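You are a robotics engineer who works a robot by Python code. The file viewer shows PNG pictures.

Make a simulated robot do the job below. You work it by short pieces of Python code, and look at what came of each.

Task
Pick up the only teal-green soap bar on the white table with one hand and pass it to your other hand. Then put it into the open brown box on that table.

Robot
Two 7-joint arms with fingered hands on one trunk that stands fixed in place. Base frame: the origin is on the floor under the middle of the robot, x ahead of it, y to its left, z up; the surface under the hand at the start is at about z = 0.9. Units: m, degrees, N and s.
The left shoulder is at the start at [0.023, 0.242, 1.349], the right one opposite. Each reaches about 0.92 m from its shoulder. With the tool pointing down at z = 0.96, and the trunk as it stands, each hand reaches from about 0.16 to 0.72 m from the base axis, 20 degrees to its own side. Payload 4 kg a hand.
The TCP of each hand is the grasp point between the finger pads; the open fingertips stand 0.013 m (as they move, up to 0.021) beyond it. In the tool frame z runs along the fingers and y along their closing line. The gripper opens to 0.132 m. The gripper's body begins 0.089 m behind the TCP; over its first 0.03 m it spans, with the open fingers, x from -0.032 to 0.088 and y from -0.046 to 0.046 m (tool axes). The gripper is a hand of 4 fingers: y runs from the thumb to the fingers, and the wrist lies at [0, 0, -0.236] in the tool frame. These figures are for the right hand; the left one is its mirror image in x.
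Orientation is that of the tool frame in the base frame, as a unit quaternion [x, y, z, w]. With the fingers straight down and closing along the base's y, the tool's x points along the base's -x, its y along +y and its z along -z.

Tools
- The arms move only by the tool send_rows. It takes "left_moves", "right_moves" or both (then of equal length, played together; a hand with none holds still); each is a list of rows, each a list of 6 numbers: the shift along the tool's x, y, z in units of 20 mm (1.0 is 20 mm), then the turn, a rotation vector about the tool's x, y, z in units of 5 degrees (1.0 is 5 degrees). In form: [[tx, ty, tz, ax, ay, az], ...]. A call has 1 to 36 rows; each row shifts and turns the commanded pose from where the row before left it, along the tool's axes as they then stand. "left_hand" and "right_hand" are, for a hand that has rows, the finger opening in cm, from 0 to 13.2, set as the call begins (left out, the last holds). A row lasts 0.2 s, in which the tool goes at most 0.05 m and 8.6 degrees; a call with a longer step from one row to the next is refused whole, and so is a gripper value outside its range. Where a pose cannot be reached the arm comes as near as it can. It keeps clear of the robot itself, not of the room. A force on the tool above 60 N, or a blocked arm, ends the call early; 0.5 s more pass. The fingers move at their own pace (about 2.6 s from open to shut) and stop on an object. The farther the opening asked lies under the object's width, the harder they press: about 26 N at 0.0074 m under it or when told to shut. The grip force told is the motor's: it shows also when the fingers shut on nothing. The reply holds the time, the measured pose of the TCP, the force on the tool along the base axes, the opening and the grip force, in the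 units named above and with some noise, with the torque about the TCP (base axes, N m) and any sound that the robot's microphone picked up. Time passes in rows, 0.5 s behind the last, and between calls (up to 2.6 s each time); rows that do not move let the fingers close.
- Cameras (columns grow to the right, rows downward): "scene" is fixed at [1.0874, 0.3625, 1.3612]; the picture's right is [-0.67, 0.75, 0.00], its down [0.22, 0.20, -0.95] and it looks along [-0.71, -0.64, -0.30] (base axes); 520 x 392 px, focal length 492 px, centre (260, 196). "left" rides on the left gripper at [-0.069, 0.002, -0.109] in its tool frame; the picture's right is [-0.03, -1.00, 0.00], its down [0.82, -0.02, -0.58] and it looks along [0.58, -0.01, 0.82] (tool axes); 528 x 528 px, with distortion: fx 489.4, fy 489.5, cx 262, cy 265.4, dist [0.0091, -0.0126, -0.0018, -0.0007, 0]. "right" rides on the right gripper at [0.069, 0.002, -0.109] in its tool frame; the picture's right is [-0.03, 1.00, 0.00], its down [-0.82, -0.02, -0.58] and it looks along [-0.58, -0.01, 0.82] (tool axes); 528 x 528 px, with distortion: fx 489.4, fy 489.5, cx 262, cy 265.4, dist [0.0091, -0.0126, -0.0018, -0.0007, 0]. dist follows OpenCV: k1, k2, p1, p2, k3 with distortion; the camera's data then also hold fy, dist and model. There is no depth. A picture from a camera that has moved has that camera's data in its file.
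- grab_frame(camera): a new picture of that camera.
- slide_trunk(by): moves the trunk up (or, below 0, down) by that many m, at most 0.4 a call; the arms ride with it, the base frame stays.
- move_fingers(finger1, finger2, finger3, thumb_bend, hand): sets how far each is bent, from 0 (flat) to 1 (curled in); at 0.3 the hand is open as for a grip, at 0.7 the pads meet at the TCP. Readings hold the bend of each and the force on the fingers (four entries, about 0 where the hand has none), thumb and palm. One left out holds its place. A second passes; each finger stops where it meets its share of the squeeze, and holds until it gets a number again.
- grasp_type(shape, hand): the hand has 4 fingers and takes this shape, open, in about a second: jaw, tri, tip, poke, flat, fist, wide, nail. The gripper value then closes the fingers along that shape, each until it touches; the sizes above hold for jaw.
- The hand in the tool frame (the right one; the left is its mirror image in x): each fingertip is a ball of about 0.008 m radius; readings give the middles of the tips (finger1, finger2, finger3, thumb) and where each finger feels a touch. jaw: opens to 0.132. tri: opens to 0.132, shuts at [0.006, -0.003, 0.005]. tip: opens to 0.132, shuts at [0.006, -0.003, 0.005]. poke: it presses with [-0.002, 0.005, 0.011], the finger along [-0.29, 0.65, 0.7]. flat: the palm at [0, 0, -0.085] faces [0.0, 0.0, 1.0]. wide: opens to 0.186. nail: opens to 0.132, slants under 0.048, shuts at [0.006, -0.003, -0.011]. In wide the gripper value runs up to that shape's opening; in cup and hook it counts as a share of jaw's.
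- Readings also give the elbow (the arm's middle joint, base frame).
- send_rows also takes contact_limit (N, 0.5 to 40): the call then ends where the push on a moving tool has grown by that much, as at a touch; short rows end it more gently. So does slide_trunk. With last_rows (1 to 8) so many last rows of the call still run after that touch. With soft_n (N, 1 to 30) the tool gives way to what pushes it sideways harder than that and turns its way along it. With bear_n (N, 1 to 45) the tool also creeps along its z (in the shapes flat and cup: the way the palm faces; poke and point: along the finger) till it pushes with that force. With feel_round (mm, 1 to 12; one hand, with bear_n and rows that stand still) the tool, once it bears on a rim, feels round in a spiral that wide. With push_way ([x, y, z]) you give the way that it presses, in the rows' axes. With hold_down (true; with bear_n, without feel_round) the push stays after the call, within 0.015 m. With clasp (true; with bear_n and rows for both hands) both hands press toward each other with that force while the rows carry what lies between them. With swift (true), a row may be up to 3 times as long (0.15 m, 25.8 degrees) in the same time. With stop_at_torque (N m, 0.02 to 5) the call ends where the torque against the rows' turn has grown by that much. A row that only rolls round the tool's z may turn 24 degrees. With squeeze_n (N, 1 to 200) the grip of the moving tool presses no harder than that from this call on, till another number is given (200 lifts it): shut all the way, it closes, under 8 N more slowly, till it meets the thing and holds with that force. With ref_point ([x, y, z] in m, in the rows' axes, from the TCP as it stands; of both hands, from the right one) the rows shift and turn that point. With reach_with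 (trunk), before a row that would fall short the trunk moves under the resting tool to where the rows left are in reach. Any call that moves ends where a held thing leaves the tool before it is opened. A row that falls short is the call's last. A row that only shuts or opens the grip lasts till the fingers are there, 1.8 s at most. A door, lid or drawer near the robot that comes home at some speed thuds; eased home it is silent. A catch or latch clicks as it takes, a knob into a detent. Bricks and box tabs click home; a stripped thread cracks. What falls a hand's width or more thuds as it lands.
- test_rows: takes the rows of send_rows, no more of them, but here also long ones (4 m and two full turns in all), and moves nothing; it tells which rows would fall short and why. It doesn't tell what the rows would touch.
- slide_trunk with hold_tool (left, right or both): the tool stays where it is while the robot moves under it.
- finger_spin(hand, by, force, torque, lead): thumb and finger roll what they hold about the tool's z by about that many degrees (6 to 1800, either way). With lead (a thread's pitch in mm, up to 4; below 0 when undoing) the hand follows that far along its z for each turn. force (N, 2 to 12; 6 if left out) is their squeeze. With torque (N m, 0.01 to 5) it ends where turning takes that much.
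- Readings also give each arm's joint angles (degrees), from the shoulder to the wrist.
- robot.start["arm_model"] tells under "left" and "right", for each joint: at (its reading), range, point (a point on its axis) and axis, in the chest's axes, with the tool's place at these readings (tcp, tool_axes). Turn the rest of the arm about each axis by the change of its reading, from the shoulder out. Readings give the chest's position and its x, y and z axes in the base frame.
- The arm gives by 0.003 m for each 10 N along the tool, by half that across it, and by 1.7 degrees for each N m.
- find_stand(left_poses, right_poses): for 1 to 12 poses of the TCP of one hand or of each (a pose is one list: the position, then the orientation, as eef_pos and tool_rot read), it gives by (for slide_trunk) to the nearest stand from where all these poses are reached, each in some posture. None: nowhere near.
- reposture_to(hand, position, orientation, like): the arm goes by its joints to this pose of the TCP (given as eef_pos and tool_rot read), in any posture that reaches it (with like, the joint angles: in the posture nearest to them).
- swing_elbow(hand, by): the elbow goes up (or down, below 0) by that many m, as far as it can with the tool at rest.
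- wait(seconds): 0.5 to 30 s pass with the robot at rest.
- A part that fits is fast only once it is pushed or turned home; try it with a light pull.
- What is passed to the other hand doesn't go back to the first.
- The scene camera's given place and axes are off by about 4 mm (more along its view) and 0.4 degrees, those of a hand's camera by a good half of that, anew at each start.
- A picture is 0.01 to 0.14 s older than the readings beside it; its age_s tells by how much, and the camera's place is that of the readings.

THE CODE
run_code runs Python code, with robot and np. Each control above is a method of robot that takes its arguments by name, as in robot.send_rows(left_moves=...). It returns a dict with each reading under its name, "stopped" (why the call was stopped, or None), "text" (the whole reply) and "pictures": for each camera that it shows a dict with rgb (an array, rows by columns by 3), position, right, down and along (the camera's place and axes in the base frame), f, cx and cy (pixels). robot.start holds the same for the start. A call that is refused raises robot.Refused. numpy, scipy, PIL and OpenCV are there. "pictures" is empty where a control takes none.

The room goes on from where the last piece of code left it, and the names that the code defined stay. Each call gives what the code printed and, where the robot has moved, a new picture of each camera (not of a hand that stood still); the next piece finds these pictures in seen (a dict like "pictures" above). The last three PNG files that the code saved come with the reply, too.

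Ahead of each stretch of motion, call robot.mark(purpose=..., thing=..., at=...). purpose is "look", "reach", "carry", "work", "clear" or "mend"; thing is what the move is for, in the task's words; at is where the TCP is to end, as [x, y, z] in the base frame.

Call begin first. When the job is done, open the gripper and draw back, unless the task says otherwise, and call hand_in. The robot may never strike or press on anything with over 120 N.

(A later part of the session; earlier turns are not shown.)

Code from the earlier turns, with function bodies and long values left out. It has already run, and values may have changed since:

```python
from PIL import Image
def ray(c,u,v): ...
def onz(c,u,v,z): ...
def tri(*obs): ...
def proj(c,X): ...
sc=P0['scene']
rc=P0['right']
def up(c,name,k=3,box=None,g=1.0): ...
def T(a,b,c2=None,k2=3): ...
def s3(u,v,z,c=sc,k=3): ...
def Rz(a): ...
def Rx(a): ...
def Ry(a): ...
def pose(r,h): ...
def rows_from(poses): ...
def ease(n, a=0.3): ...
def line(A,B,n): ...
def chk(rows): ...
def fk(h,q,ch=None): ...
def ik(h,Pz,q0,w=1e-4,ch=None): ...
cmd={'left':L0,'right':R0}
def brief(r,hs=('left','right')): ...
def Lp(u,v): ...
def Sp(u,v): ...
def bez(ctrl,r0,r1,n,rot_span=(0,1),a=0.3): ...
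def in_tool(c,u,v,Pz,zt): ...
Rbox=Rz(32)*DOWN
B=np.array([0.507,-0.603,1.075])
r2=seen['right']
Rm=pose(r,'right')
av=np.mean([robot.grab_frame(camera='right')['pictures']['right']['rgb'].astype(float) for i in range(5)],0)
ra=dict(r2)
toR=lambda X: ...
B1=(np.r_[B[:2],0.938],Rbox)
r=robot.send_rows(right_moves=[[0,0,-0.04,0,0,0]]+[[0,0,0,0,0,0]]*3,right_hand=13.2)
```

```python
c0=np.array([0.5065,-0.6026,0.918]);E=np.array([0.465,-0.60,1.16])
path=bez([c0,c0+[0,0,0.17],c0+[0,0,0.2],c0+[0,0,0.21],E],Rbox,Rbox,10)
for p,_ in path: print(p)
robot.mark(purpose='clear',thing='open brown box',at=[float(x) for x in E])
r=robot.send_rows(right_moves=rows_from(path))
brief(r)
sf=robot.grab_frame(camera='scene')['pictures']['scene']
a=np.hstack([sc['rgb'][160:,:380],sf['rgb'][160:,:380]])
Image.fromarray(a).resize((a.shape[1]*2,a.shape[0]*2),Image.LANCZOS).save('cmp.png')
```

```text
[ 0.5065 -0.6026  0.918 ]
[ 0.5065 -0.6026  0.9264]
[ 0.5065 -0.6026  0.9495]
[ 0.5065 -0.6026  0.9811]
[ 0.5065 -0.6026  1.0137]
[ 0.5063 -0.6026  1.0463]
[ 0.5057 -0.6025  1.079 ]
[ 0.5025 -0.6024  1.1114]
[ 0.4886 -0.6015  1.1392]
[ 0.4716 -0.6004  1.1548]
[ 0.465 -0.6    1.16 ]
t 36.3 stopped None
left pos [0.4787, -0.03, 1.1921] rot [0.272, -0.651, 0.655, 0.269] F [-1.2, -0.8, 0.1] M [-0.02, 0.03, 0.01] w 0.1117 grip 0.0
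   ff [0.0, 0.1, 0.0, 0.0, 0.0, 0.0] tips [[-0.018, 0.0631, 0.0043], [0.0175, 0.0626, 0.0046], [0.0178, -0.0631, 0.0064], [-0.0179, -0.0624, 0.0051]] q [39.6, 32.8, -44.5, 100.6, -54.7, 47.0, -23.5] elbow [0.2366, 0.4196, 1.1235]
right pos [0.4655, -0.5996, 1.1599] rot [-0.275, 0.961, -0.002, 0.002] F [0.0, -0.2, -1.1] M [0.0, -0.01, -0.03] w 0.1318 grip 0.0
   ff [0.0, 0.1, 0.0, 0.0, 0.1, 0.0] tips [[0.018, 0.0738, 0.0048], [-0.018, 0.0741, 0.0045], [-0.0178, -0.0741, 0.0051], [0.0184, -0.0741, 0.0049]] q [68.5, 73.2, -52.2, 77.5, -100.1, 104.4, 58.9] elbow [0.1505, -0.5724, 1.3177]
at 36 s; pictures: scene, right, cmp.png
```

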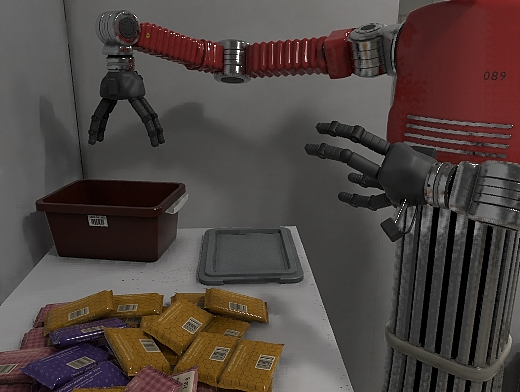

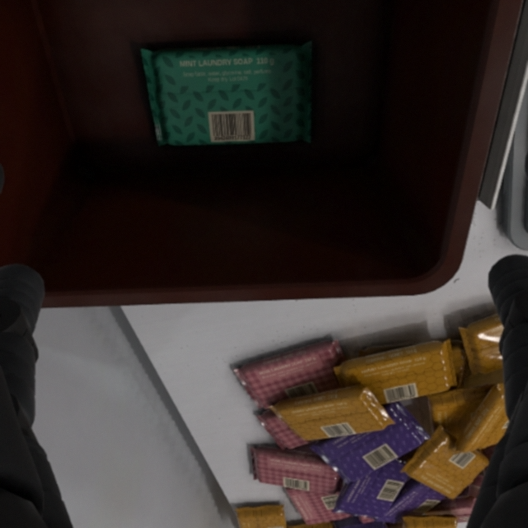

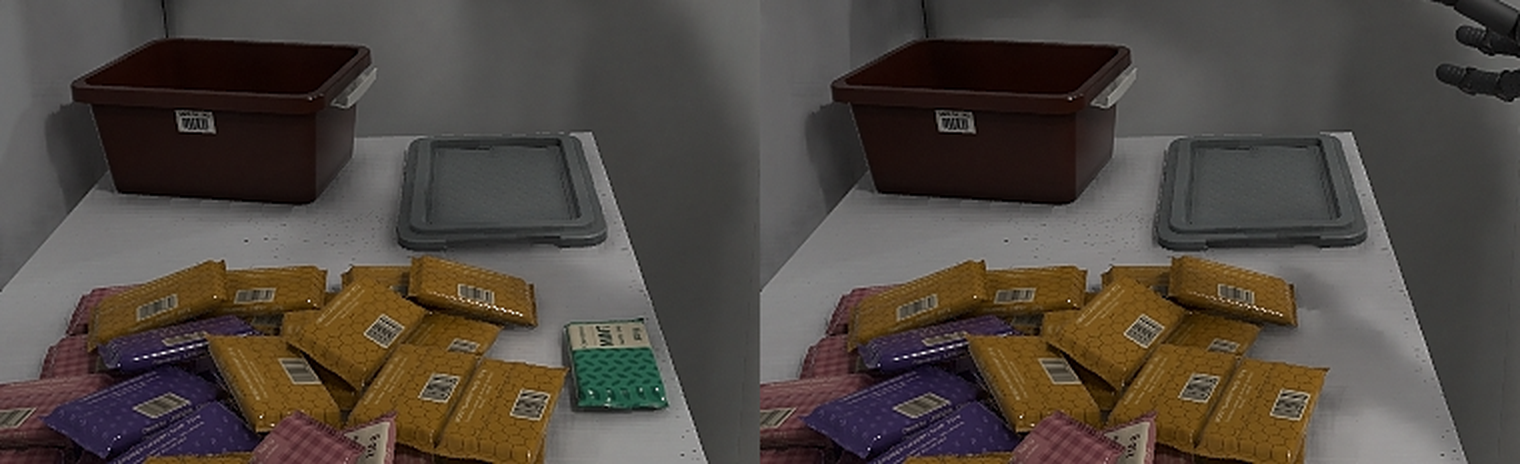

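Request:
hand_in()

```text
Handed in.
```

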